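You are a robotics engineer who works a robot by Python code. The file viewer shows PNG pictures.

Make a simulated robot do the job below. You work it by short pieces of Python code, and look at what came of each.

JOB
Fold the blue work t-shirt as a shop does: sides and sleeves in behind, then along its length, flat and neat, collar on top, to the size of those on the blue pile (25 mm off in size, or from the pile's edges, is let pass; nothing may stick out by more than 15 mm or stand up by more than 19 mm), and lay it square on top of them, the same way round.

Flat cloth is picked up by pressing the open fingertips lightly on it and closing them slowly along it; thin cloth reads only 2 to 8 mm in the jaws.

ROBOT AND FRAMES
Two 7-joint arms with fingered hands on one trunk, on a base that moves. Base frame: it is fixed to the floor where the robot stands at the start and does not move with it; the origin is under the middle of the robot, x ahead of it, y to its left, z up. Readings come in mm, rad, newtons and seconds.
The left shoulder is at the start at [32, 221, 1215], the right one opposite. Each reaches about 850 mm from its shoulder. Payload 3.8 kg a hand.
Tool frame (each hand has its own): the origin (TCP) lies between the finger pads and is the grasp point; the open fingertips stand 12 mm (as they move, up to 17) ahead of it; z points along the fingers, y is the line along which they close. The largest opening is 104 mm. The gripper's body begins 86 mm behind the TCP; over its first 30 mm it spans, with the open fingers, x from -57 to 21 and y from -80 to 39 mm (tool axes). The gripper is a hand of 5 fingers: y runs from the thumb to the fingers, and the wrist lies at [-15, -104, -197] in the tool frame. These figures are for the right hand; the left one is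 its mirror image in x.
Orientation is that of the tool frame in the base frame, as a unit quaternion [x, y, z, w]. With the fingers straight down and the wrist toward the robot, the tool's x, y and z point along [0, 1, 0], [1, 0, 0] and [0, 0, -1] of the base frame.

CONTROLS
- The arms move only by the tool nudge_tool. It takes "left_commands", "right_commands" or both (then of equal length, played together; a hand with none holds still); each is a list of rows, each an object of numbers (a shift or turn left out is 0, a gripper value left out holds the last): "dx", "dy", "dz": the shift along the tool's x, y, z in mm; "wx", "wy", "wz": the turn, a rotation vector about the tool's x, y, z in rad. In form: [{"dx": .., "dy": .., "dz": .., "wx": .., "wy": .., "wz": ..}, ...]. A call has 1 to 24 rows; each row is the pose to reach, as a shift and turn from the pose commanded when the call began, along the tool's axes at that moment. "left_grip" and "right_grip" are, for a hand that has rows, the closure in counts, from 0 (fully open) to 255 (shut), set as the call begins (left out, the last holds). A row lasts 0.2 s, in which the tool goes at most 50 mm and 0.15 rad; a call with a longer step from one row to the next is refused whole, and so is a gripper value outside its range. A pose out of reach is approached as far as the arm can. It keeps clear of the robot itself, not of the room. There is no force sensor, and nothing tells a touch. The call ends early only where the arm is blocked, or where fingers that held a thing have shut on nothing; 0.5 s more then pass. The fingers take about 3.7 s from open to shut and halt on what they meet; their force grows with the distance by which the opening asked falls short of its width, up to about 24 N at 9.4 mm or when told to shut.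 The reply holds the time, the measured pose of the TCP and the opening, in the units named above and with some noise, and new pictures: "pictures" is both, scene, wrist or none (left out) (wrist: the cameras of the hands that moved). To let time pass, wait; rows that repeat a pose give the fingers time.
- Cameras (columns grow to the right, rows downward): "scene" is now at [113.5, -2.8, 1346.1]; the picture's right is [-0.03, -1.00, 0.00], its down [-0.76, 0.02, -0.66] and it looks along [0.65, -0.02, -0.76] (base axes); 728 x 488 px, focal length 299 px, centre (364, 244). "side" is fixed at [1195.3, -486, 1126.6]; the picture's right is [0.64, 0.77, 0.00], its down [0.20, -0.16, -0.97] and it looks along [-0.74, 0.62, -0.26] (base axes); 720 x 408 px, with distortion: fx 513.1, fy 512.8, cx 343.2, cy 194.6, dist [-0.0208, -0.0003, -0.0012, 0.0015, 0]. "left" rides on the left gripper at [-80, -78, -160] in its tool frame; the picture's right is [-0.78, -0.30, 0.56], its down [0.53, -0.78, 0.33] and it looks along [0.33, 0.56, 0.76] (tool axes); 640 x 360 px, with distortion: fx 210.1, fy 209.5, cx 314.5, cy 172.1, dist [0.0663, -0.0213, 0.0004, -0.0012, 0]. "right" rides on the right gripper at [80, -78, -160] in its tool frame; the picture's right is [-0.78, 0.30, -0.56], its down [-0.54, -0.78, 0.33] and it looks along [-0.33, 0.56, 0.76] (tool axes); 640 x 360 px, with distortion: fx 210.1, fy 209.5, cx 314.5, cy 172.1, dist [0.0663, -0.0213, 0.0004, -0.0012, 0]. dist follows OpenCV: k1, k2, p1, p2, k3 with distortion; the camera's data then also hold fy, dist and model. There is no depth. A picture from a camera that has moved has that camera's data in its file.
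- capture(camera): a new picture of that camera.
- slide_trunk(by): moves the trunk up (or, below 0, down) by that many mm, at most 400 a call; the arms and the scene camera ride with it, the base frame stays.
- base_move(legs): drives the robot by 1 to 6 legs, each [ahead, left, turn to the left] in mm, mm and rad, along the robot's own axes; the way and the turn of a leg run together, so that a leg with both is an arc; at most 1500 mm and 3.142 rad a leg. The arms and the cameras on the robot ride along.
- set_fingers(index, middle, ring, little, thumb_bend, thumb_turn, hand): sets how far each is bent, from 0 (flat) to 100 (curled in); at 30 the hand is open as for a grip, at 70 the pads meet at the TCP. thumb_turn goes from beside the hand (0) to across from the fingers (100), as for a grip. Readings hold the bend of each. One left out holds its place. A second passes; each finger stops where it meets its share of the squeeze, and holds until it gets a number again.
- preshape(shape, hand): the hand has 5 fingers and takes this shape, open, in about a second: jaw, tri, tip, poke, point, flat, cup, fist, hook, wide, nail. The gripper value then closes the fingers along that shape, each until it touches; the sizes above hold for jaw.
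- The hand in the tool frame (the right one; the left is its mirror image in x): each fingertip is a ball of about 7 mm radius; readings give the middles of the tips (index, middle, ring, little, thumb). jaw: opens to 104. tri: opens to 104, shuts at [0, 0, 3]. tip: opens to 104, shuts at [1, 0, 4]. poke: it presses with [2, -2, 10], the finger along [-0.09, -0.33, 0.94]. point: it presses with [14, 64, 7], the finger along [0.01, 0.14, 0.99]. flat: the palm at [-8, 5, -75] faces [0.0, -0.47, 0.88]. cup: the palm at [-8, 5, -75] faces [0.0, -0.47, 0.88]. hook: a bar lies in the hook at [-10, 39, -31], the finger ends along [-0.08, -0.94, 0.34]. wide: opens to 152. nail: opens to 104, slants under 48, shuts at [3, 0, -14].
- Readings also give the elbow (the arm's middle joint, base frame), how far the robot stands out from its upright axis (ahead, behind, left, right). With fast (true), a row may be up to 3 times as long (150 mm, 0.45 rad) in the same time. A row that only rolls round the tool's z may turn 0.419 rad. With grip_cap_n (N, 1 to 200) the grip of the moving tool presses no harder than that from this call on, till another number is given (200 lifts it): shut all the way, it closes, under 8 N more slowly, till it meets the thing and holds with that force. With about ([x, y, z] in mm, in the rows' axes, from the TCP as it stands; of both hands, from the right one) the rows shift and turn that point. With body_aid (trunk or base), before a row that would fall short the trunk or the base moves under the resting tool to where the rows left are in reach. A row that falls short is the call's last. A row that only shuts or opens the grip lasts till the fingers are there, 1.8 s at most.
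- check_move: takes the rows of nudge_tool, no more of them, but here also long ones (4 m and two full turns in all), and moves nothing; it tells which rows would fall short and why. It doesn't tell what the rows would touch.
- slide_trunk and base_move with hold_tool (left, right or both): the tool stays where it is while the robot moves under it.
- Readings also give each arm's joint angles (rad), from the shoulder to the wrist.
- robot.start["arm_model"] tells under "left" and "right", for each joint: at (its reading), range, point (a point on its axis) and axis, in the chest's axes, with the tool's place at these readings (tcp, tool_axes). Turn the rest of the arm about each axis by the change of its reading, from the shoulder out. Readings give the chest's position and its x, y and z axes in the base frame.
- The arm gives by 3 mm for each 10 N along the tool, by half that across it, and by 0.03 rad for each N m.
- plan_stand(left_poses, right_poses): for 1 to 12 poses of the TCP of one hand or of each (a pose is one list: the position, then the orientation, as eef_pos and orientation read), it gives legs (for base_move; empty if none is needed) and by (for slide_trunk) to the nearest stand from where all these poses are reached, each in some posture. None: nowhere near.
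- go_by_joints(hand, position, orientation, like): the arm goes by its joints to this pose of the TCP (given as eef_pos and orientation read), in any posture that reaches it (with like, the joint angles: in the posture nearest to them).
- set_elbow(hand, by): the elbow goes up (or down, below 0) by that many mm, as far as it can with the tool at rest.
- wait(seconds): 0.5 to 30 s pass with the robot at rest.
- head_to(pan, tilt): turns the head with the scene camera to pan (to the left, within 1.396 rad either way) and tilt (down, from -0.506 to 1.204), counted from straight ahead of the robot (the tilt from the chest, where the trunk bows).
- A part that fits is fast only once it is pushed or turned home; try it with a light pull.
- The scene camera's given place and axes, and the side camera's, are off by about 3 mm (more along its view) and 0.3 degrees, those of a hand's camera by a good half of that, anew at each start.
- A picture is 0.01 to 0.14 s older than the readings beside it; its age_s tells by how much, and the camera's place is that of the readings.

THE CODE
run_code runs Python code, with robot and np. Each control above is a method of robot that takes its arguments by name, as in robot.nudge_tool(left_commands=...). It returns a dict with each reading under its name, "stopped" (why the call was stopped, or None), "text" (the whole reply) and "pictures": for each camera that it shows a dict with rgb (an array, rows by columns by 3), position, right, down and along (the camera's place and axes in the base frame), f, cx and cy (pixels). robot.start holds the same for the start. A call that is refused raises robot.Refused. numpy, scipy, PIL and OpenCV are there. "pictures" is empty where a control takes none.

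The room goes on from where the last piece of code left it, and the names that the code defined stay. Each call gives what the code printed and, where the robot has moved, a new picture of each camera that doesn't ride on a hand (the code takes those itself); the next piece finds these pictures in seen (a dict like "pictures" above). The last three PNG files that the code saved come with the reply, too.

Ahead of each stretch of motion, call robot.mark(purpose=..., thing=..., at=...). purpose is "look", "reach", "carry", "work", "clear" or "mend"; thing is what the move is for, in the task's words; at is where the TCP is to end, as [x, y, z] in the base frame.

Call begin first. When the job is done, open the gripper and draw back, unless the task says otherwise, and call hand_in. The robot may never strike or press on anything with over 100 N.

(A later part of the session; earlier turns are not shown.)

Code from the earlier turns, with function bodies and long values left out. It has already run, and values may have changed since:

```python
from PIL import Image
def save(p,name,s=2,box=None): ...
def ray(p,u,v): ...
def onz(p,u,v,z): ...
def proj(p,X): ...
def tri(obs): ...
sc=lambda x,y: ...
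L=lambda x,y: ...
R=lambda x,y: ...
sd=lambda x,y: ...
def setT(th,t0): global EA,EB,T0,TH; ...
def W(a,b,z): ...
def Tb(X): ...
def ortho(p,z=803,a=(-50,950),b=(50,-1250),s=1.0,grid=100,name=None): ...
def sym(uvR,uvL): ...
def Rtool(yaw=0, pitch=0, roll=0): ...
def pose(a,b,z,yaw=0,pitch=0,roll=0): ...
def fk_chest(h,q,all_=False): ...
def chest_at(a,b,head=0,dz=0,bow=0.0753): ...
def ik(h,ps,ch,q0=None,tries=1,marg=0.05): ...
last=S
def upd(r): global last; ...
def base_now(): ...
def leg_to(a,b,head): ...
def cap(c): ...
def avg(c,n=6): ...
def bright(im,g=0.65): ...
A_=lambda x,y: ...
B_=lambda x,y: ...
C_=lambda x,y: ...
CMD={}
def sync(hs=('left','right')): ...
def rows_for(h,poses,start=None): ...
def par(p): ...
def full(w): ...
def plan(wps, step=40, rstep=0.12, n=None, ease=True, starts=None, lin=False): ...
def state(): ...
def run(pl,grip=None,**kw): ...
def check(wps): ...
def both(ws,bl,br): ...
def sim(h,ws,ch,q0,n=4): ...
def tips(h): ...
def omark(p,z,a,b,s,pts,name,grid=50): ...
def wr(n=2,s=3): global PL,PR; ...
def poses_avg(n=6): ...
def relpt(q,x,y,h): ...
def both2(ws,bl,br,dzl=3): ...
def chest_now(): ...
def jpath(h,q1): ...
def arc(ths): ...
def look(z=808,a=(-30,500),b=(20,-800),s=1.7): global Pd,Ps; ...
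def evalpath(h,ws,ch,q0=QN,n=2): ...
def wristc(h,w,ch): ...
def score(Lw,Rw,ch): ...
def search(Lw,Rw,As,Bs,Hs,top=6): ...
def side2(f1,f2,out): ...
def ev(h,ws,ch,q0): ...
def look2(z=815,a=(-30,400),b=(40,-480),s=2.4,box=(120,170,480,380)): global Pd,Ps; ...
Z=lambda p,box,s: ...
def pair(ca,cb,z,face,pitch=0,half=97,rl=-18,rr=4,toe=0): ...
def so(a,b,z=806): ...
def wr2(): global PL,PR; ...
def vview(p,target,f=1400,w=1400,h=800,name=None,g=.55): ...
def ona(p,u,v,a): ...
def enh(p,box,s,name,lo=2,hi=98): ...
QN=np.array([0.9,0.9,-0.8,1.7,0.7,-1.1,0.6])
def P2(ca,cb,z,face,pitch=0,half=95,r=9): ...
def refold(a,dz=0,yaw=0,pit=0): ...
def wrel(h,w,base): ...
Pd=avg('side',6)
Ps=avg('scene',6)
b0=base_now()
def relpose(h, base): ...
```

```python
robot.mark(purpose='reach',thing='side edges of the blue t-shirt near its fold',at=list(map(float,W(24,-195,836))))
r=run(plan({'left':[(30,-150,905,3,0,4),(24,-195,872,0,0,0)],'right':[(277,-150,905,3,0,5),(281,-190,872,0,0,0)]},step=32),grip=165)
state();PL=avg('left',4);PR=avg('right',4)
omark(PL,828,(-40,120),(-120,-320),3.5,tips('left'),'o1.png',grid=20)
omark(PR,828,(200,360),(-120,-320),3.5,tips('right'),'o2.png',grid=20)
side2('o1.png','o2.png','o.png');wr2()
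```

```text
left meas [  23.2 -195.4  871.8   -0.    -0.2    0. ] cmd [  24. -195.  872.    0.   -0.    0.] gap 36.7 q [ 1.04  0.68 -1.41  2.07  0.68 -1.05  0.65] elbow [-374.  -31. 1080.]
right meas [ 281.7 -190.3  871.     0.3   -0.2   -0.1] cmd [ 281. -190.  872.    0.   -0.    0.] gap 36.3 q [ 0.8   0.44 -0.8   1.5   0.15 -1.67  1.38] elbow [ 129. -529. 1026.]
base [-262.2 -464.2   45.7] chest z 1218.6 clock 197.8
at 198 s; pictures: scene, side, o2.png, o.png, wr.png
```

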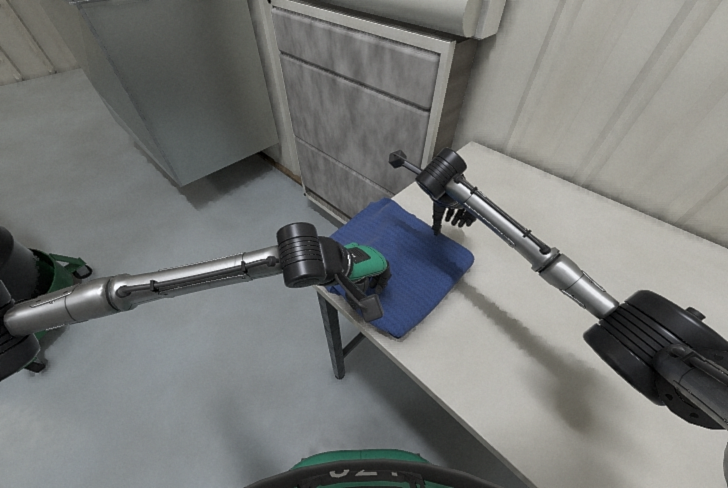

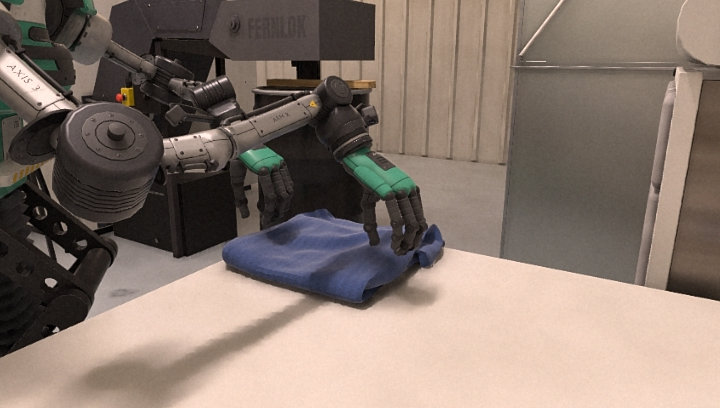

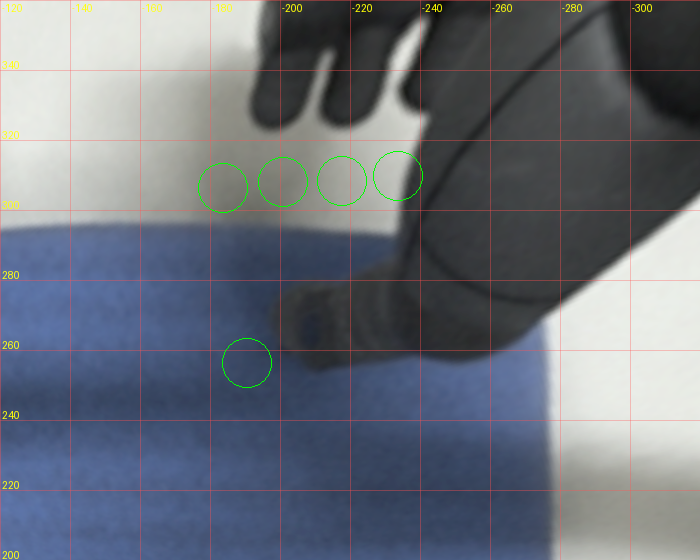

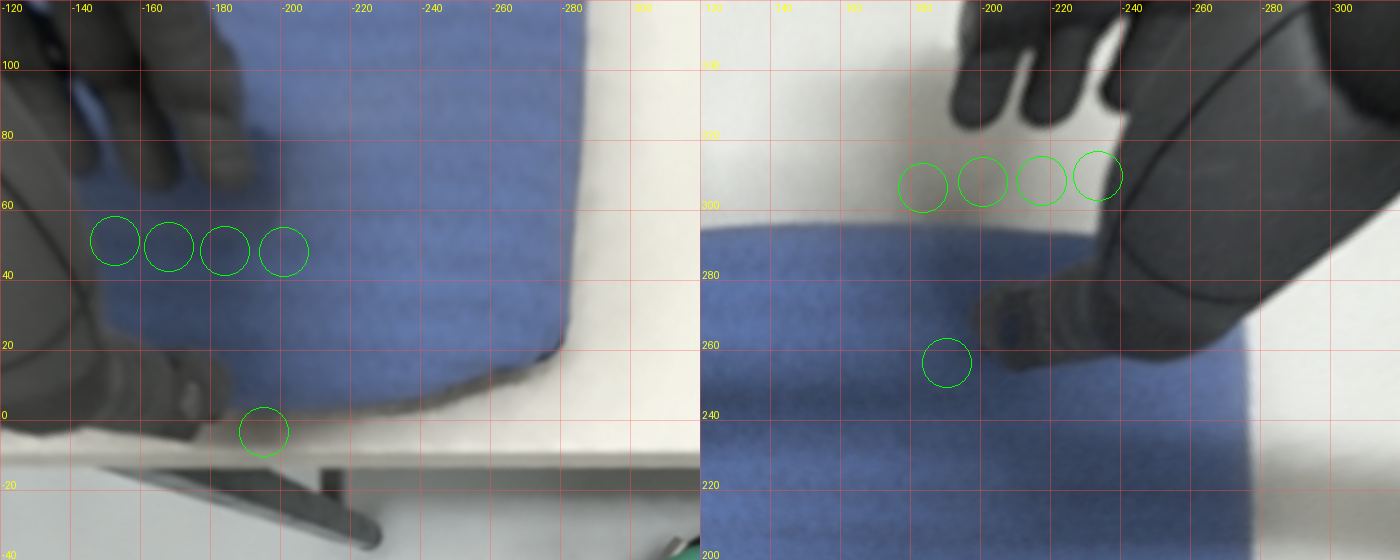

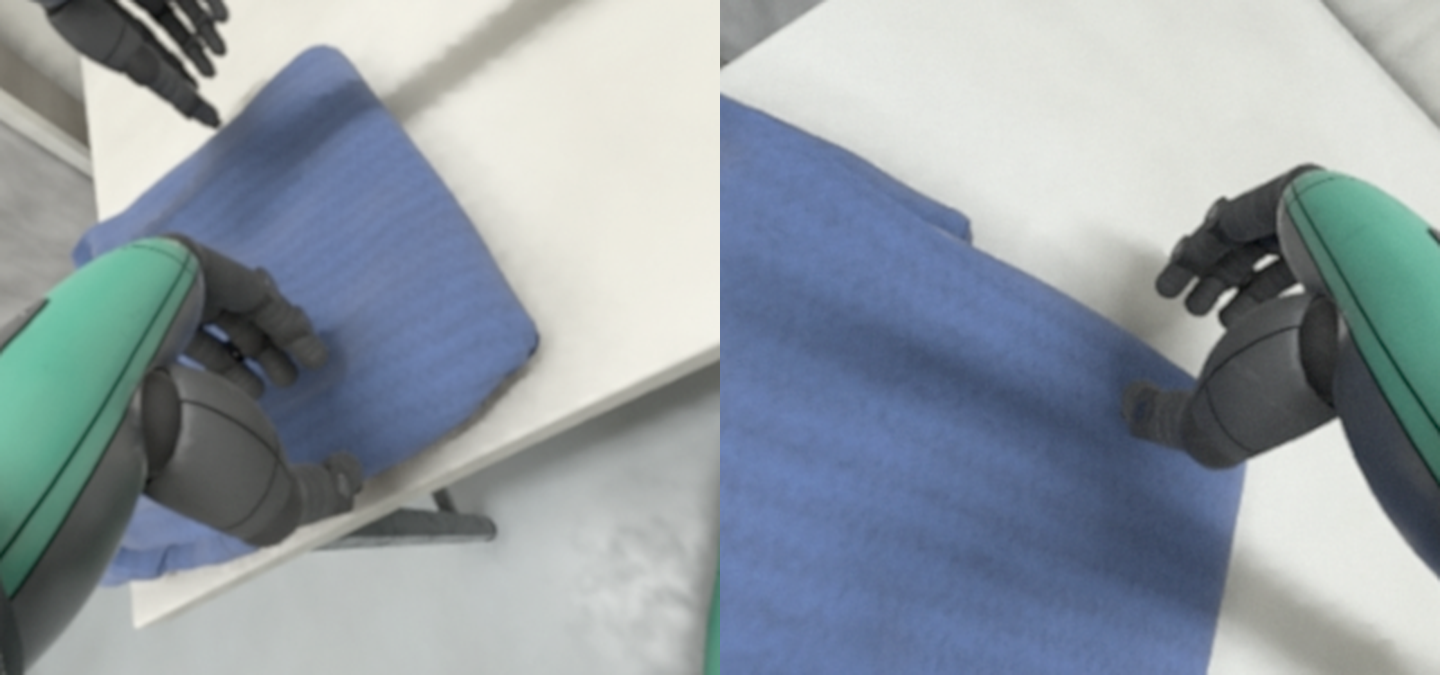

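```python
r=run(plan({'left':[(19,-195,858,0),(19,-195,833,0)],'right':[(281,-190,857,0),(281,-190,831,0)]},step=14))
r=run(plan({'left':[(22,-195,833,0)],'right':[(280,-190,831,0)]},n=8,ease=False),grip=255)
robot.mark(purpose='work',thing='length fold of the blue t-shirt',at=list(map(float,W(33,-159,845))))
r=run(plan({'left':[(26,-188,855,0,0,3),(32,-170,860,0,0,3),(34,-160,848,0,0,0)],'right':[(279,-183,853,0,0,3),(278,-166,858,0,0,3),(278,-156,846,0,0,0)]},step=12))
state()
Pd=avg('side',6);save(bright(Pd['rgb'],.55),'c.png',5.5,(210,170,470,320))
Ps=avg('scene',6);omark(Ps,820,(-30,400),(80,-380),2.4,[],'a.png');wr2()
```

```text
left meas [  34.  -160.3  849.    -0.     0.1    0.1] cmd [  34. -160.  848.    0.   -0.    0.] gap 0.0 q [ 1.04  0.69 -1.42  1.95  0.72 -0.94  0.55] elbow [-378.  -31. 1080.]
right meas [ 278.4 -156.3  845.6   -0.2    0.2    0.3] cmd [ 278. -156.  846.    0.   -0.    0.] gap 0.0 q [ 0.84  0.32 -0.83  1.32  0.09 -1.59  1.4 ] elbow [ 114. -495. 1025.]
base [-262.2 -464.2   45.7] chest z 1218.7 clock 205.1
at 205 s; pictures: scene, side, c.png, a.png, wr.png
```

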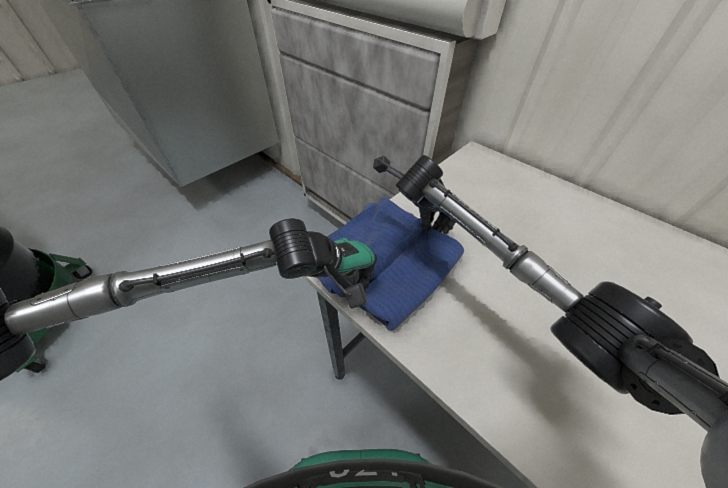

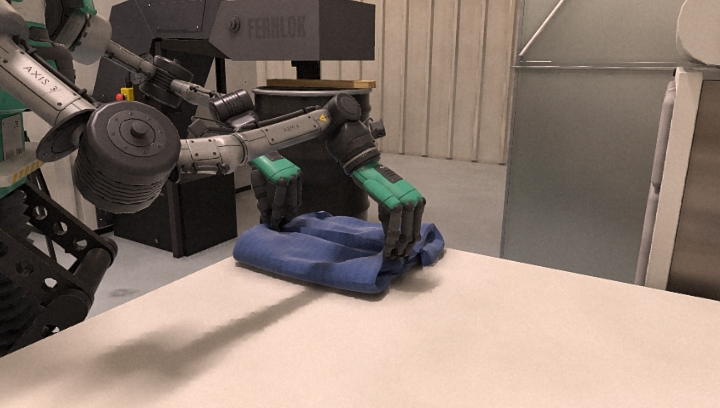

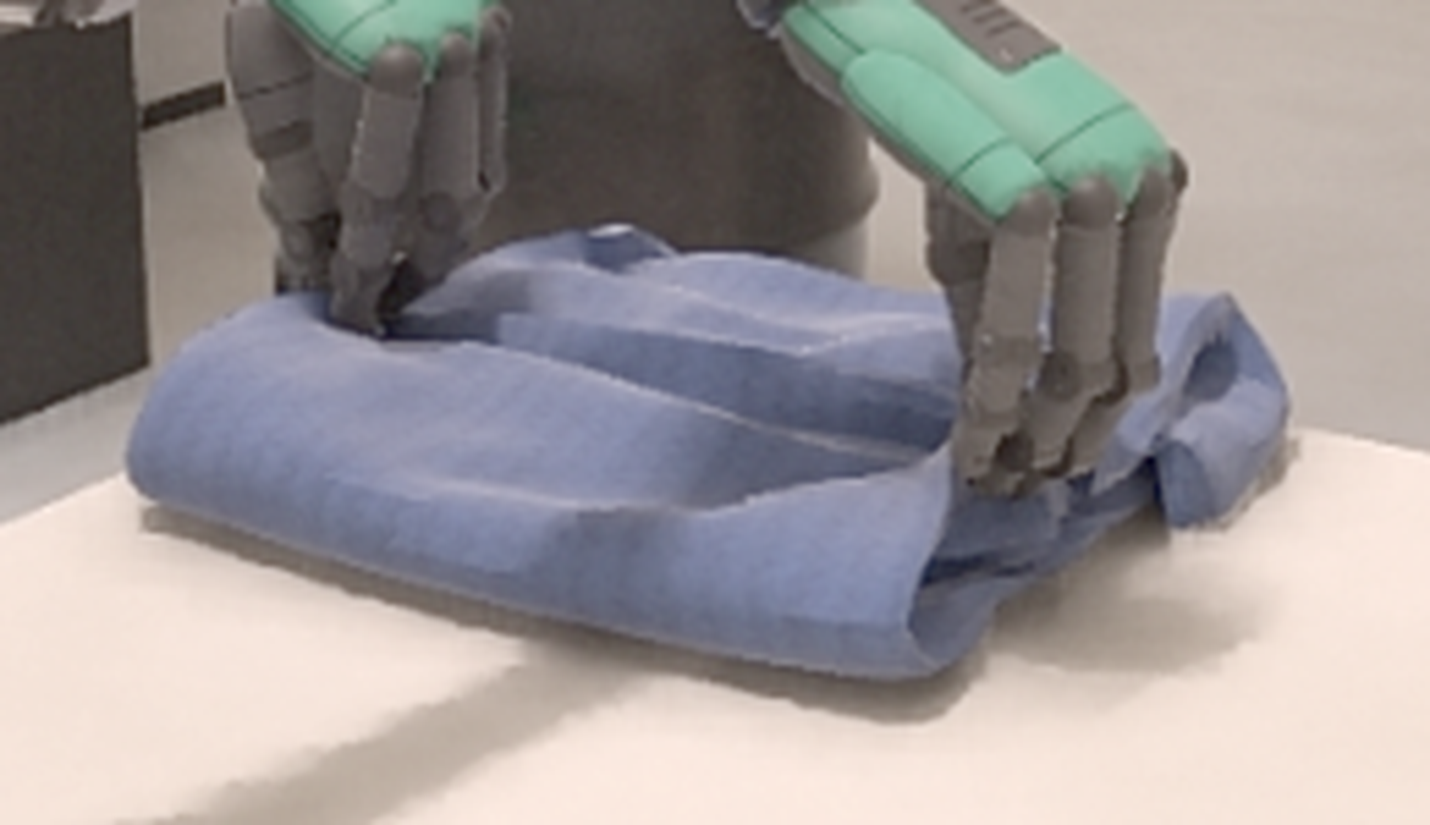

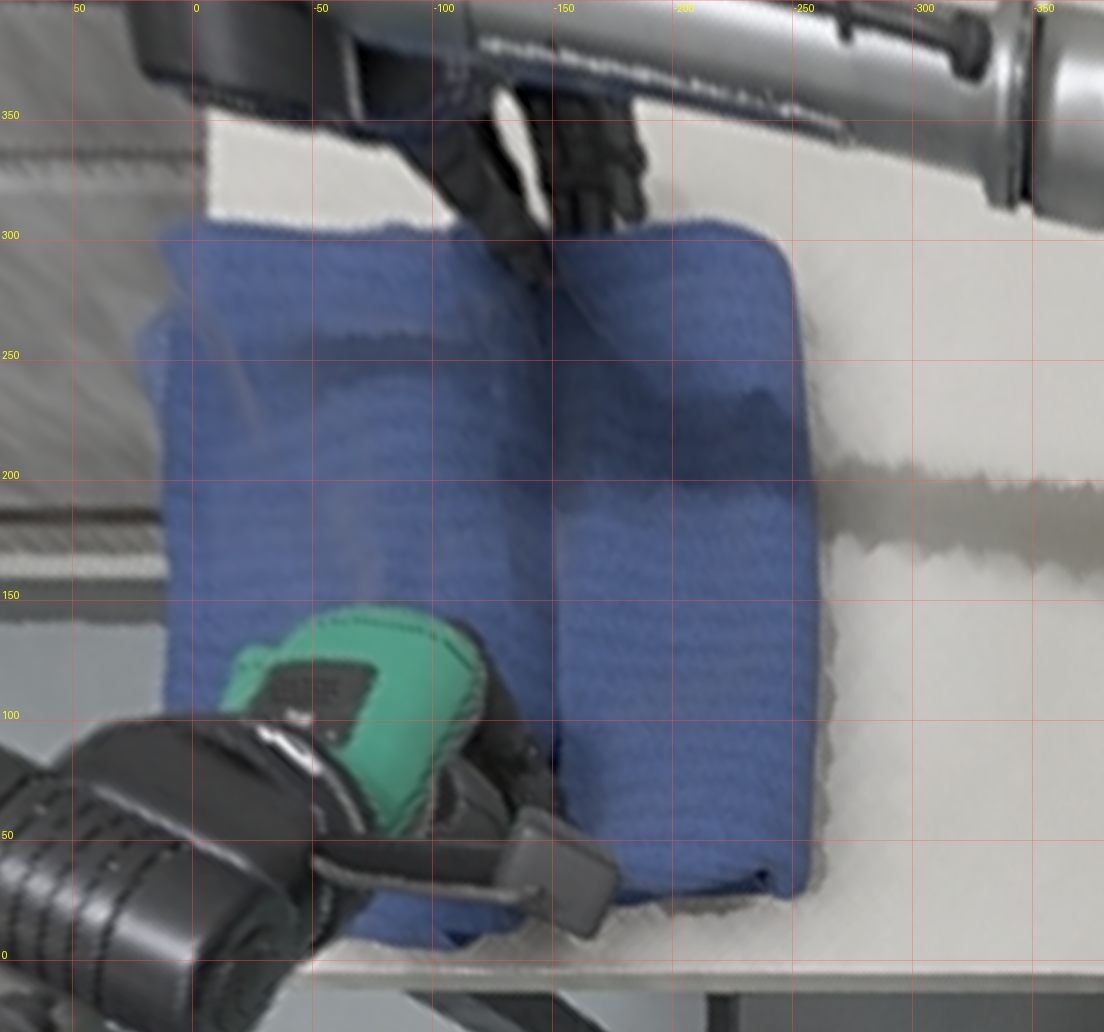

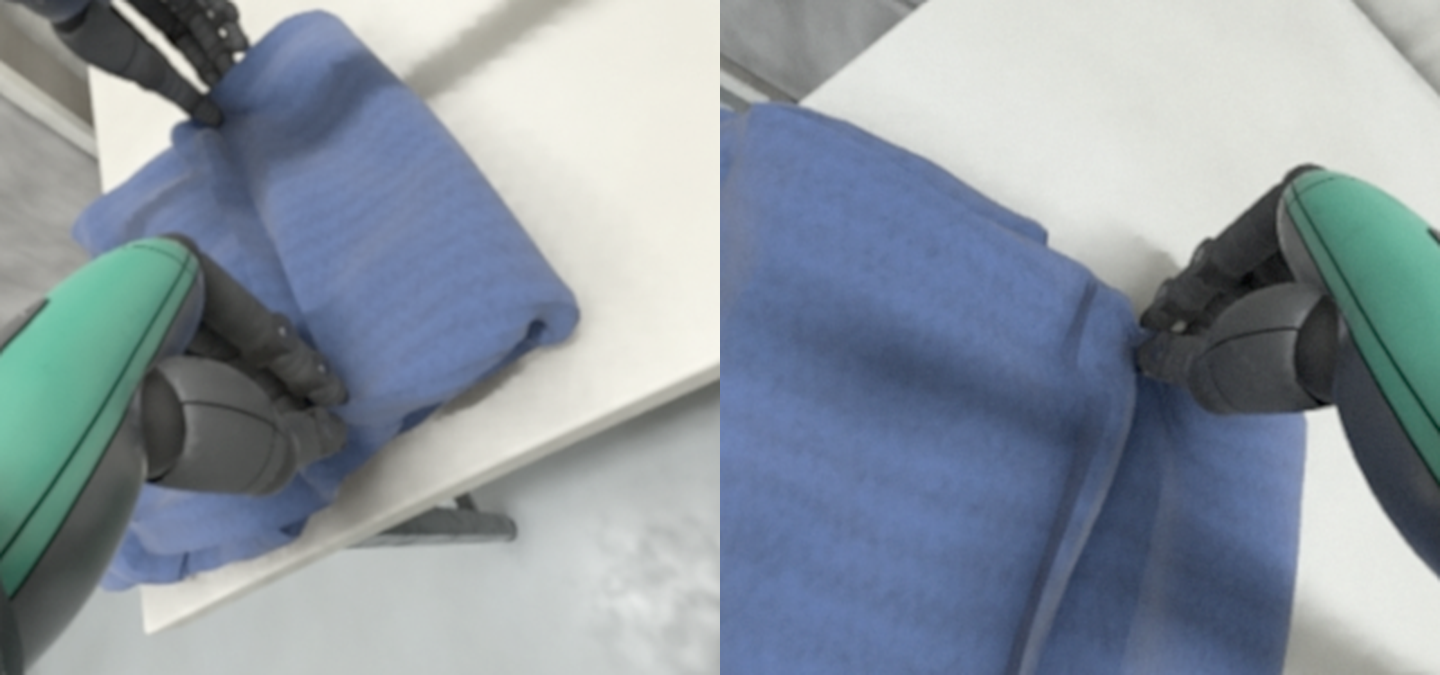

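```python
robot.mark(purpose='clear',thing='side edges of the blue t-shirt',at=list(map(float,W(34,-175,915))))
r=run(plan({'left':[(33,-160,845,0)],'right':[(279,-156,843,0)]},n=5,ease=False),grip=140)
r=run(plan({'left':[(33,-162,880,0),(45,-180,925,12,0,0)],'right':[(279,-158,878,0),(272,-175,925,12,0,4)]},step=25))
state()
Pd=avg('side',6);save(bright(Pd['rgb'],.55),'c.png',5.5,(210,170,470,320))
Ps=avg('scene',6);omark(Ps,820,(-30,400),(80,-380),2.4,[],'a.png');wr2()
```

```text
left meas [  45.5 -180.8  925.8   12.     0.1   -0.1] cmd [  45. -180.  925.   12.   -0.    0.] gap 47.6 q [ 1.13  0.61 -1.35  2.07  0.68 -1.24  0.85] elbow [-346.  -28. 1095.]
right meas [ 273.4 -175.5  925.    12.1   -0.1    3.8] cmd [ 272. -175.  925.   12.   -0.    4.] gap 46.0 q [ 0.82  0.5  -0.74  1.65  0.25 -1.63  1.22] elbow [ 141. -541. 1036.]
base [-262.2 -464.2   45.7] chest z 1218.9 clock 209.2
at 209 s; pictures: scene, side, c.png, a.png, wr.png
```

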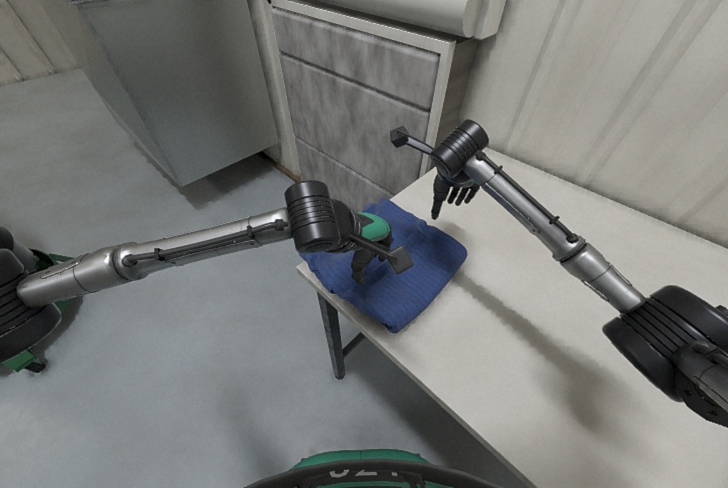

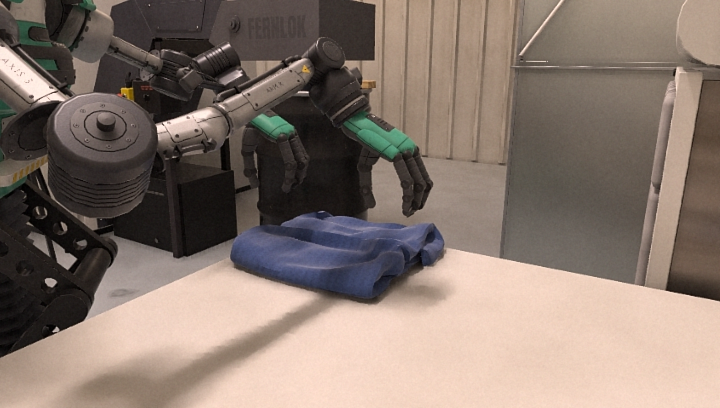

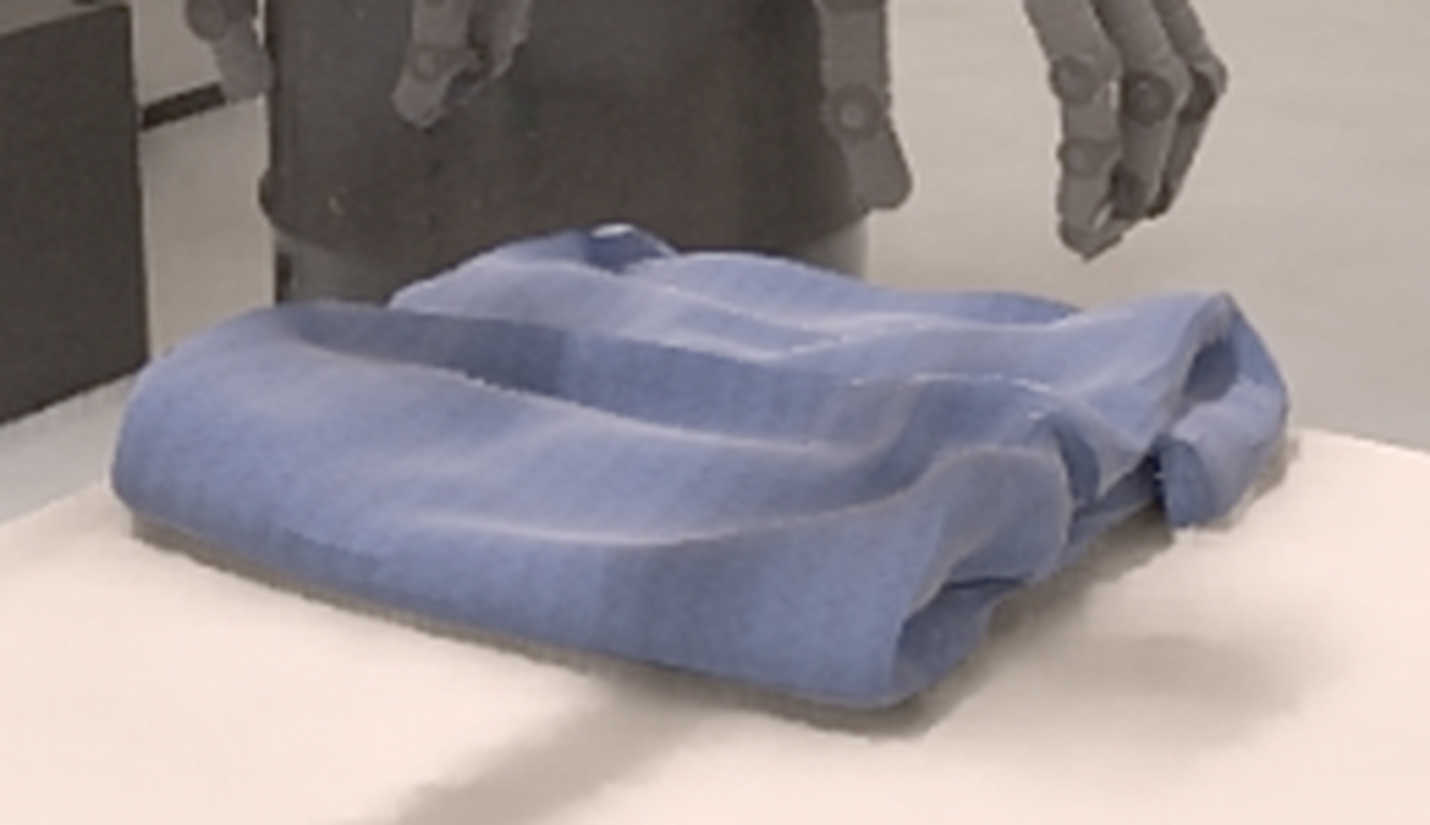

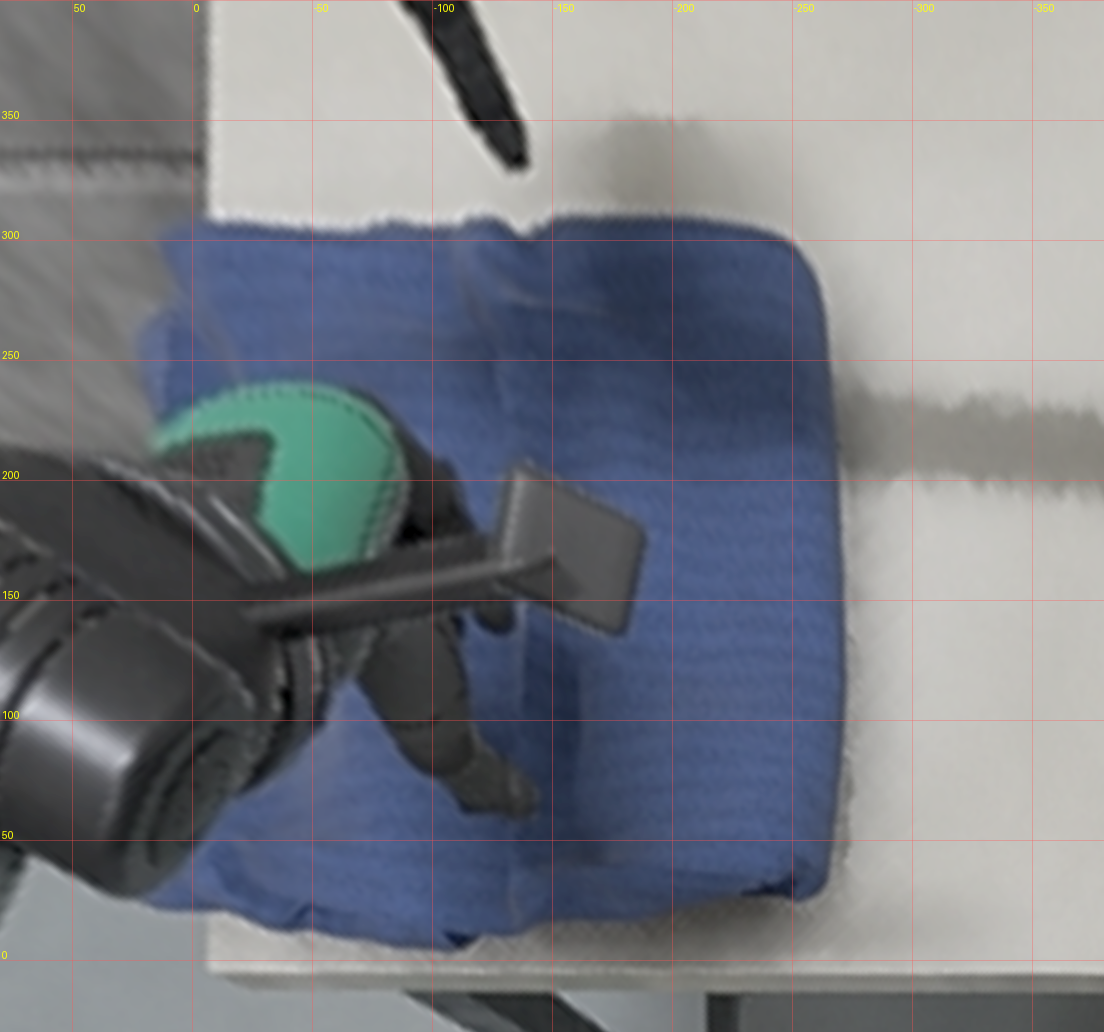

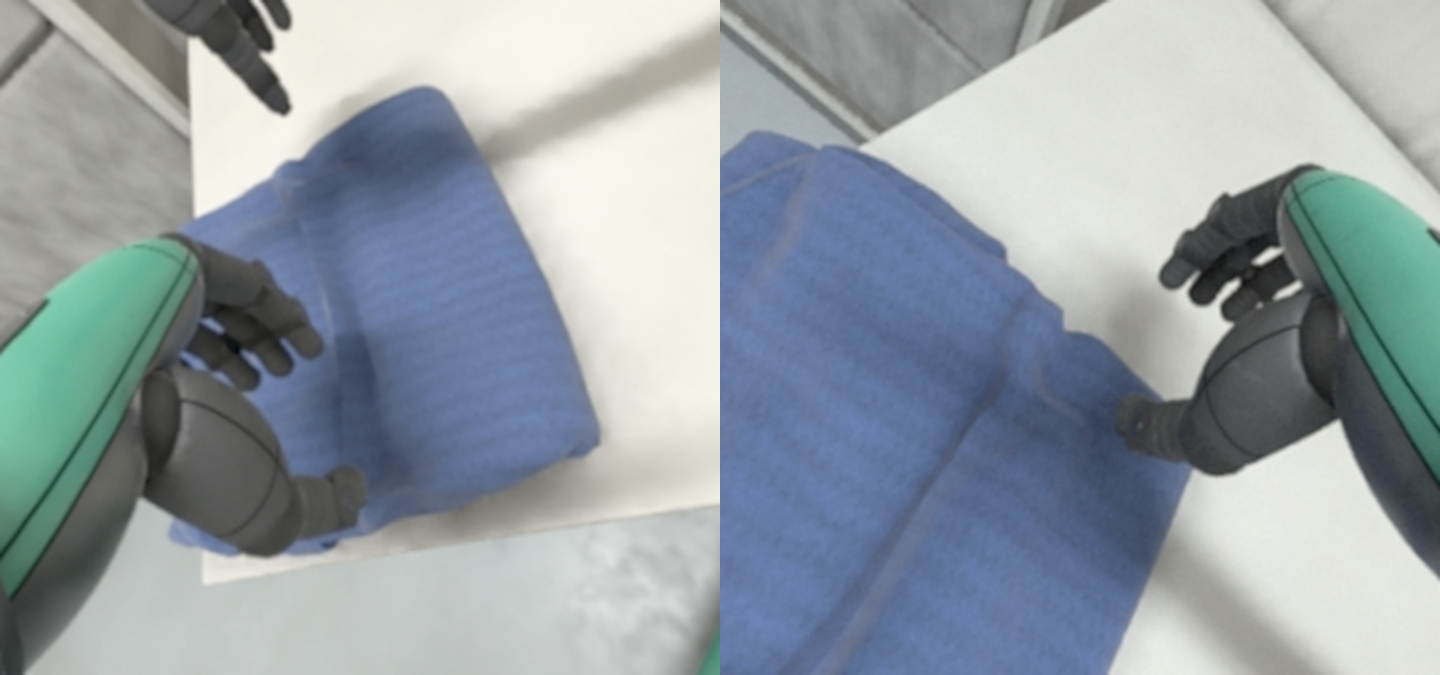

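```python
def cont(h,ws,ch,q0,n=6):
    q=np.array(q0);prev=None;Q=[];em=0
    for w in ws:
        w=full(w)
        for x in ([w] if prev is None else np.linspace(prev,w,n+1)[1:]):
            e,q=ik(h,pose(*x),ch,q0=q);em=max(em,e);Q.append(q)
        prev=w
    return em,np.array(Q)
for base,dz in [((-265,-560,46),0),((-265,-600,46),30),((-275,-620,52),30),((-275,-620,52),-40),((-320,-560,46),0)]:
    ch=chest_at(*base,dz)
    for yaw,rol in [(90,10),(90,25),(100,15),(90,-5)]:
        ws=[relpose('right',base)+[0,0,dz,0,0,0],(250,-290,930,60,0,rol),(250,-300,890,yaw,15,rol),(250,-290,850,yaw,45,rol),(250,-255,830,yaw,45,rol),(250,-245,900,yaw,20,rol),(245,-240,1020,85,0,10),(222,-260,1150,75,0,9)]
        em,Q=cont('right',ws,ch,last['right_joint angles'])
        print(base,dz,yaw,rol,'e',round(em),'grip q',Q[24].round(2),'min|q6|',np.abs(Q[:,5]).min().round(2),'maxstep',np.abs(np.diff(Q,axis=0)).max().round(2),'end',Q[-1].round(1))
```

```text
(-265, -560, 46) 0 90 10 e 0 grip q [ 0.37  0.4  -0.18  1.18  1.95 -0.89 -1.52] min|q6| 0.8 maxstep 0.19 end [ 1.2  0.6 -0.6  1.6  1.2 -1.6  0.2]
(-265, -560, 46) 0 90 25 e 0 grip q [ 0.61  0.33 -0.15  0.78  1.94 -1.24 -1.52] min|q6| 1.06 maxstep 0.23 end [ 1.2  0.6 -0.6  1.6  1.2 -1.6  0.2]
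(-265, -560, 46) 0 100 15 e 0 grip q [ 0.62  0.36 -0.22  0.79  1.96 -1.24 -1.61] min|q6| 1.04 maxstep 0.21 end [ 1.2  0.6 -0.6  1.6  1.2 -1.6  0.2]
(-265, -560, 46) 0 90 -5 e 0 grip q [ 0.23  0.47 -0.28  1.42  1.99 -0.52 -1.62] min|q6| 0.34 maxstep 0.32 end [ 1.2  0.6 -0.5  1.6  1.1 -1.7  0.2]
(-265, -600, 46) 30 90 10 e 0 grip q [ 0.52  0.28 -0.21  0.9   1.96 -0.91 -1.67] min|q6| 0.78 maxstep 0.2 end [ 1.2  0.5 -0.7  1.5  1.1 -1.5  0.2]
(-265, -600, 46) 30 90 25 e 5 grip q [ 0.91  0.2  -0.2   0.19  1.96 -1.28 -1.8 ] min|q6| 1.01 maxstep 0.25 end [ 1.2  0.5 -0.7  1.5  1.1 -1.5  0.2]
(-265, -600, 46) 30 100 15 e 4 grip q [ 0.93  0.21 -0.3   0.19  2.   -1.29 -1.9 ] min|q6| 0.99 maxstep 0.28 end [ 1.3  0.6 -0.7  1.5  1.2 -1.5  0.2]
(-265, -600, 46) 30 90 -5 e 0 grip q [ 0.35  0.33 -0.29  1.19  2.   -0.56 -1.76] min|q6| 0.33 maxstep 0.34 end [ 1.2  0.5 -0.6  1.5  1.1 -1.6  0.2]
(-275, -620, 52) 30 90 10 e 0 grip q [ 0.48  0.34 -0.13  0.91  1.98 -0.9  -1.67] min|q6| 0.76 maxstep 0.21 end [ 1.2  0.6 -0.6  1.5  1.1 -1.5  0.2]
(-275, -620, 52) 30 90 25 e 4 grip q [ 0.89  0.28 -0.14  0.19  1.97 -1.28 -1.8 ] min|q6| 0.98 maxstep 0.28 end [ 1.2  0.6 -0.6  1.5  1.1 -1.5  0.2]
(-275, -620, 52) 30 100 15 e 3 grip q [ 0.91  0.28 -0.18  0.19  1.96 -1.29 -1.9 ] min|q6| 0.96 maxstep 0.32 end [ 1.2  0.6 -0.6  1.5  1.1 -1.5  0.2]
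(-275, -620, 52) 30 90 -5 e 0 grip q [ 0.31  0.37 -0.2   1.2   2.02 -0.55 -1.77] min|q6| 0.28 maxstep 0.37 end [ 1.2  0.6 -0.5  1.5  1.  -1.6  0.2]
(-275, -620, 52) -40 90 10 e 0 grip q [ 0.41  0.4  -0.12  1.21  1.85 -0.84 -1.38] min|q6| 0.8 maxstep 0.18 end [ 1.4  0.6 -0.6  1.4  1.1 -1.7  0.2]
(-275, -620, 52) -40 90 25 e 0 grip q [ 0.63  0.35 -0.07  0.84  1.87 -1.18 -1.4 ] min|q6| 1.12 maxstep 0.2 end [ 1.4  0.5 -0.6  1.4  1.1 -1.7  0.2]
(-275, -620, 52) -40 100 15 e 0 grip q [ 0.66  0.37 -0.13  0.84  1.88 -1.19 -1.49] min|q6| 1.12 maxstep 0.2 end [ 1.4  0.6 -0.6  1.4  1.1 -1.7  0.2]
(-275, -620, 52) -40 90 -5 e 0 grip q [ 0.29  0.52 -0.28  1.45  1.86 -0.43 -1.4 ] min|q6| 0.32 maxstep 0.33 end [ 1.3  0.5 -0.5  1.4  1.1 -1.7  0.2]
(-320, -560, 46) 0 90 10 e 0 grip q [ 0.57  0.37 -0.13  0.86  1.93 -1.04 -1.62] min|q6| 0.94 maxstep 0.22 end [ 1.3  0.6 -0.6  1.4  1.2 -1.6  0.1]
(-320, -560, 46) 0 90 25 e 10 grip q [ 0.96  0.3  -0.12  0.19  1.88 -1.37 -1.74] min|q6| 1.1 maxstep 0.28 end [ 1.3  0.6 -0.6  1.4  1.2 -1.6  0.1]
(-320, -560, 46) 0 100 15 e 9 grip q [ 0.98  0.31 -0.23  0.19  1.93 -1.38 -1.84] min|q6| 1.09 maxstep 0.32 end [ 1.3  0.6 -0.6  1.4  1.2 -1.6  0.1]
(-320, -560, 46) 0 90 -5 e 0 grip q [ 0.37  0.42 -0.19  1.19  1.97 -0.68 -1.67] min|q6| 0.55 maxstep 0.22 end [ 1.3  0.6 -0.6  1.4  1.2 -1.6  0.1]
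at 209 s; pictures: none, as the robot has not moved
```

```python
robot.mark(purpose='reach',thing='fold of the blue t-shirt',at=list(map(float,W(60,-245,836))))
r=upd(robot.base_move(legs=[leg_to(-272,-600,50)]));sync();state()
ch=chest_now()
wl=[(40,-310,925,55,8,-8),(58,-315,900,85,32,-14),(60,-300,868,90,48,-14)]
wr_=[(245,-310,925,55,8,10),(250,-315,900,85,32,13),(250,-300,868,90,48,13)]
gl,gr=(60,-245,836,90,48,-14),(250,-242,836,90,48,13)
for h,w,g in(('left',wl,gl),('right',wr_,gr)):
    em,Q=cont(h,[par(CMD[h])]+w+[g],ch,last[h+'_joint angles']);print(h,em,Q[::6].round(2))
    x,R,pts=fk_chest(h,Q[-1],True);print([Tb(ch[0]+ch[1]@p).round(0) for p in pts[2:]])
check({'left':wl+[gl],'right':wr_+[gr]})
```

```text
left meas [  15.3 -291.9  925.4   16.1    0.1   -0.1] cmd [  15.3 -291.9  925.4   16.1    0.1   -0.1] gap 47.6 q [ 1.13  0.61 -1.35  2.07  0.68 -1.24  0.85] elbow [-387. -169. 1095.]
right meas [ 241.1 -270.1  924.8   16.2    0.     4.2] cmd [ 241.1 -270.1  924.8   16.2    0.     4.2] gap 46.0 q [ 0.82  0.5  -0.74  1.66  0.25 -1.63  1.23] elbow [ 136. -646. 1036.]
base [-272.3 -597.1   49.9] chest z 1219.1 clock 211.2
left 0.0005285491961857816 [[ 1.13  0.61 -1.35  2.07  0.68 -1.24  0.85]
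 [ 0.99  0.37 -1.37  2.05  0.2  -1.66  1.55]
 [ 0.72  0.02 -1.46  1.67 -0.6  -1.96  1.79]
 [ 0.66 -0.08 -1.55  1.34 -0.86 -1.96  1.88]
 [ 0.68 -0.01 -1.51  1.26 -0.82 -1.83  1.98]]
[array([-390., -395., 1144.]), array([-290., -325.,  977.]), array([-196., -355.,  931.]), array([  -2., -454.,  884.]), array([   8., -401.,  880.])]
right 0.008283161313107572 [[ 0.82  0.5  -0.74  1.66  0.25 -1.62  1.23]
 [ 0.6   0.9  -0.62  1.87  0.74 -0.99  0.64]
 [ 0.35  0.87 -0.4   1.58  1.9  -0.62 -0.9 ]
 [ 0.32  0.56 -0.19  1.26  2.16 -0.88 -1.51]
 [ 0.52  0.4  -0.26  0.95  2.13 -0.91 -1.64]]
[array([ -36., -712., 1144.]), array([  89., -677.,  983.]), array([ 164., -614.,  934.]), array([ 309., -452.,  885.]), array([ 299., -398.,  881.])]
every row is in reach
left fingertips at the last pose, as now bent (base frame): [[500.0, -70.0, 857.0], [483.0, -72.0, 855.0], [467.0, -77.0, 855.0], [452.0, -87.0, 862.0], [507.0, -110.0, 811.0]]
right fingertips at the last pose, as now bent (base frame): [[667.0, -13.0, 857.0], [682.0, -4.0, 856.0], [697.0, 1.0, 855.0], [716.0, 2.0, 863.0], [685.0, -49.0, 812.0]]
at 211 s; pictures: scene, side
```

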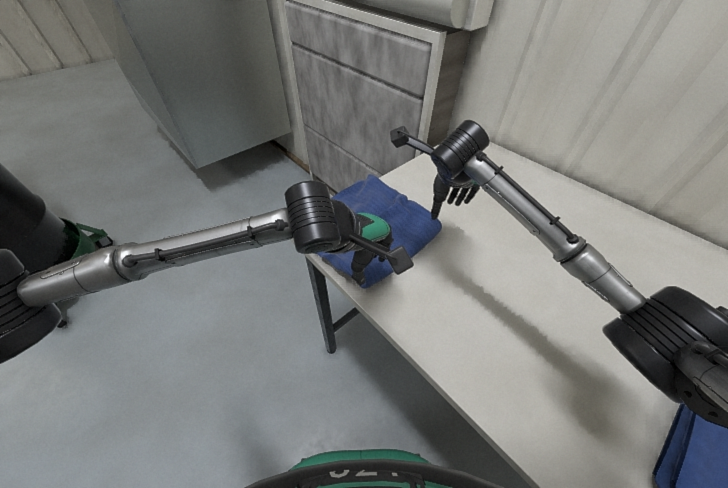

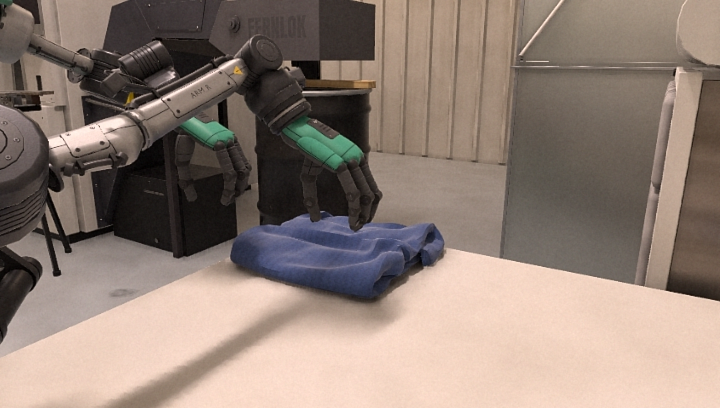

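```python
r=run(plan({'left':wl,'right':wr_},step=35,rstep=0.125),grip=105)
state();print(tips('left').round(0),tips('right').round(0))
PL=avg('left',4);PR=avg('right',4)
im=Image.new('RGB',(1280,1440));im.paste(Image.fromarray(bright(PL['rgb'],.65)).resize((1280,720),Image.LANCZOS),(0,0));im.paste(Image.fromarray(bright(PR['rgb'],.65)).resize((1280,720),Image.LANCZOS),(0,720));im.save('lr.png')
```

```text
left meas [  60.1 -300.5  868.1   90.2   47.8  -14.4] cmd [  60. -300.  868.   90.   48.  -14.] gap 58.5 q [ 0.69 -0.07 -1.57  1.35 -0.82 -1.97  1.9 ] elbow [-277. -338.  980.]
right meas [ 250.1 -301.   868.5   89.6   48.    13.3] cmd [ 250. -300.  868.   90.   48.   13.] gap 61.6 q [ 0.31  0.57 -0.21  1.27  2.18 -0.87 -1.52] elbow [  89. -749.  981.]
base [-272.3 -597.    49.9] chest z 1219.0 clock 215.1
[[  67. -274.  894.]
 [  50. -270.  891.]
 [  33. -269.  891.]
 [  16. -274.  899.]
 [  61. -324.  838.]] [[ 244. -275.  895.]
 [ 260. -272.  892.]
 [ 277. -270.  892.]
 [ 294. -276.  899.]
 [ 250. -324.  839.]]
at 215 s; pictures: scene, side, lr.png
```

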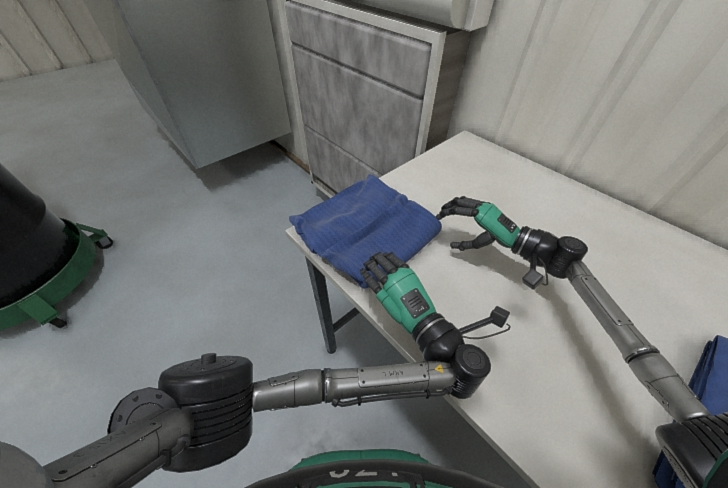

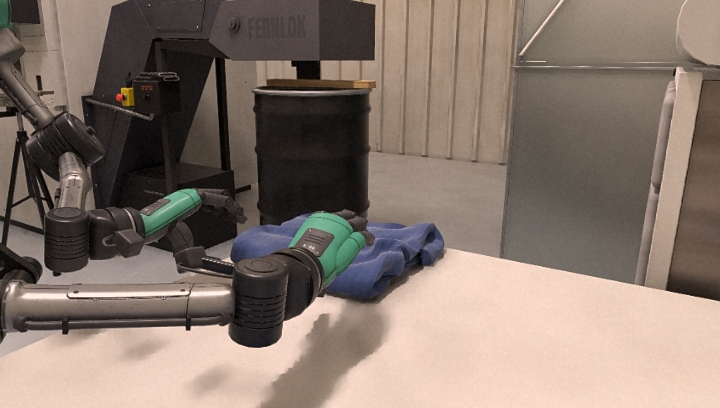

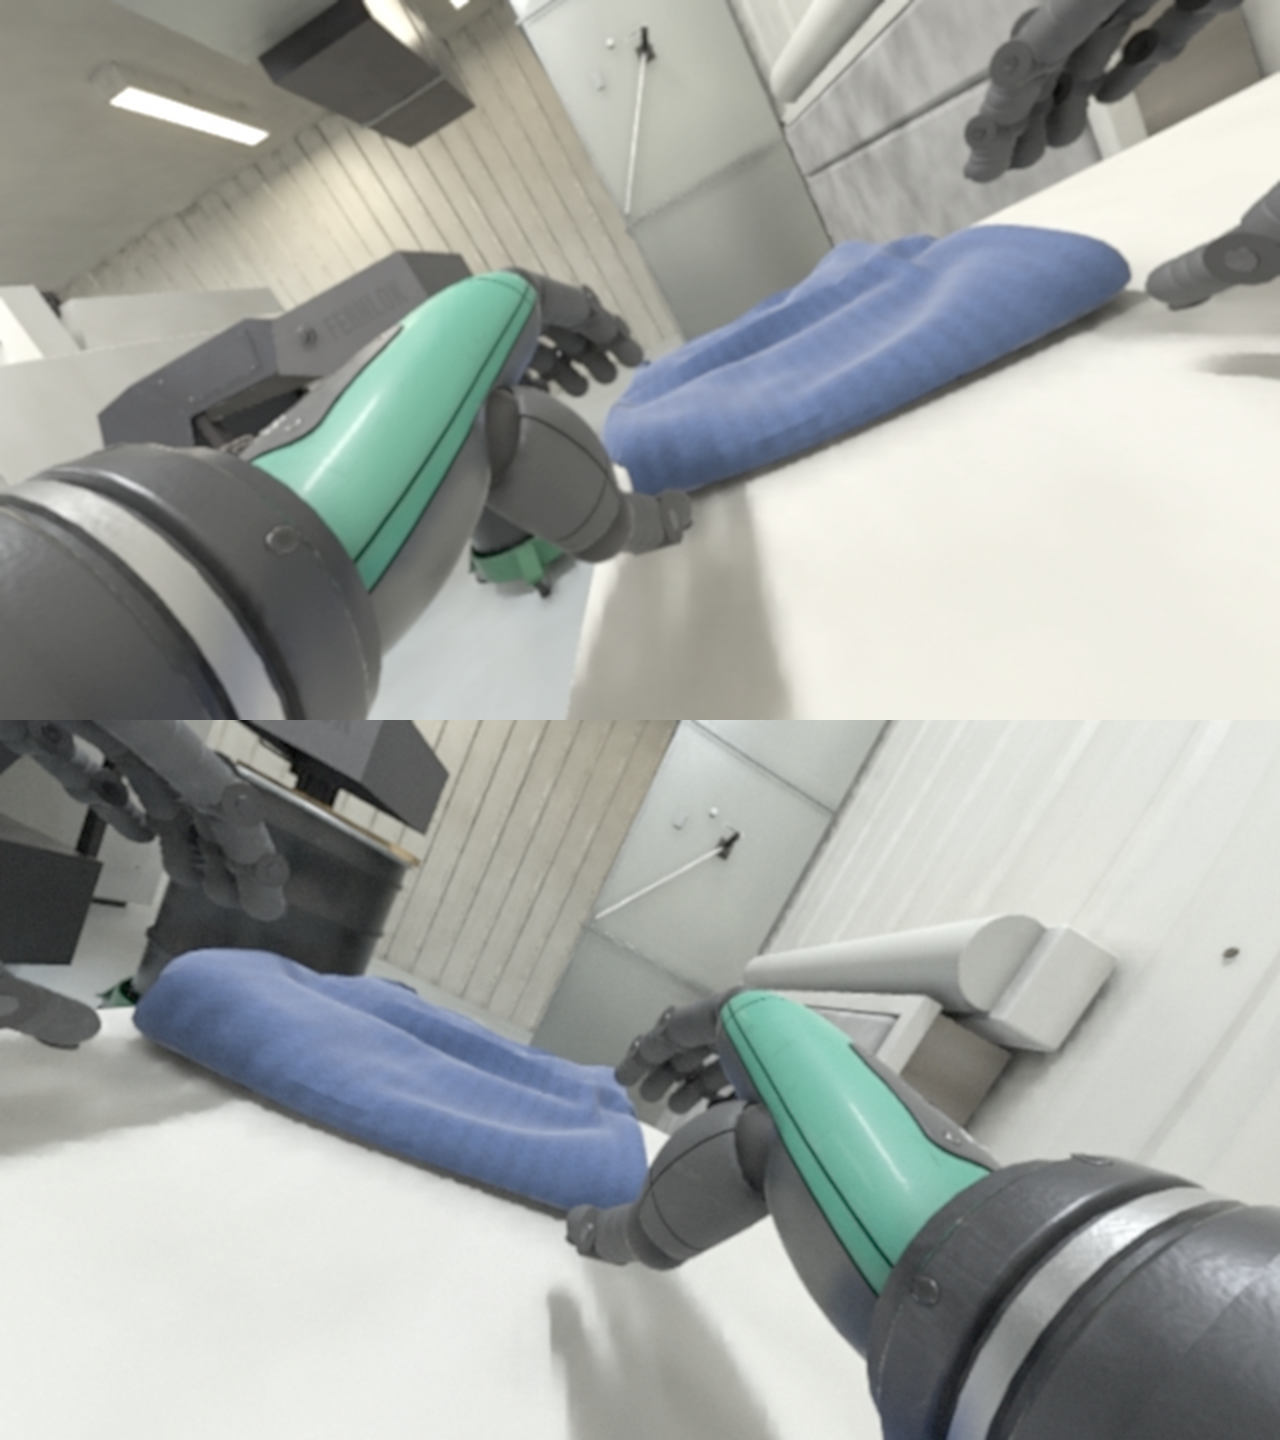

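```python
zl=Z(PL,(0,0),2);zr=Z(PR,(0,0),2)
print(Tb(PL['position']).round(),Tb(PR['position']).round())
for x,y in [(1115,293),(1130,272),(1120,252),(1100,238),(1060,230),(1000,225),(950,232)]:
    print('far',(x,y),[ona(*zl(x,y),a).round(0)[1:] for a in (275,287)])
for x,y in [(150,1040),(133,1020),(145,995),(162,972),(200,948),(240,949),(280,955)]:
    print('near',(x,y),[ona(*zr(x,y-720),a).round(0)[1:] for a in (26,40)])
for x,y in [(1150,285),(1185,307),(1215,295),(1250,282),(1279,268)]: print('Rthumb',ona(*zl(x,y),250).round(0))
for x,y in [(100,1025),(70,1048),(30,1035),(0,1025)]: print('Lthumb',ona(*zr(x,y-720),61).round(0))
Ps=avg('scene',6);omark(Ps,822,(-30,400),(80,-380),2.4,[],'a.png')
vview(PL,W(230,-260,825),f=1500,w=1400,h=600,name='v1.png');vview(PR,W(80,-260,825),f=1500,w=1400,h=600,name='v2.png');
```

```text
[ 100. -482.  928.] [ 209. -482.  927.]
far (1115, 293) [array([-274.,  824.]), array([-260.,  817.])]
far (1130, 272) [array([-283.,  834.]), array([-269.,  828.])]
far (1120, 252) [array([-281.,  844.]), array([-268.,  838.])]
far (1100, 238) [array([-275.,  851.]), array([-261.,  845.])]
far (1060, 230) [array([-259.,  856.]), array([-243.,  851.])]
far (1000, 225) [array([-226.,  862.]), array([-209.,  857.])]
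far (950, 232) [array([-187.,  861.]), array([-166.,  856.])]
near (150, 1040) [array([-243.,  796.]), array([-261.,  806.])]
near (133, 1020) [array([-255.,  808.]), array([-272.,  817.])]
near (145, 995) [array([-253.,  822.]), array([-271.,  830.])]
near (162, 972) [array([-249.,  834.]), array([-267.,  841.])]
near (200, 948) [array([-235.,  848.]), array([-254.,  854.])]
near (240, 949) [array([-211.,  849.]), array([-231.,  855.])]
near (280, 955) [array([-179.,  848.]), array([-202.,  854.])]
Rthumb [ 250. -316.  843.]
Rthumb [ 250. -325.  835.]
Rthumb [ 250. -334.  841.]
Rthumb [ 250. -344.  846.]
Rthumb [ 250. -351.  850.]
Lthumb [  61. -309.  830.]
Lthumb [  61. -316.  822.]
Lthumb [  61. -329.  829.]
Lthumb [  61. -338.  834.]
at 215 s; pictures: a.png, v1.png, v2.png
```

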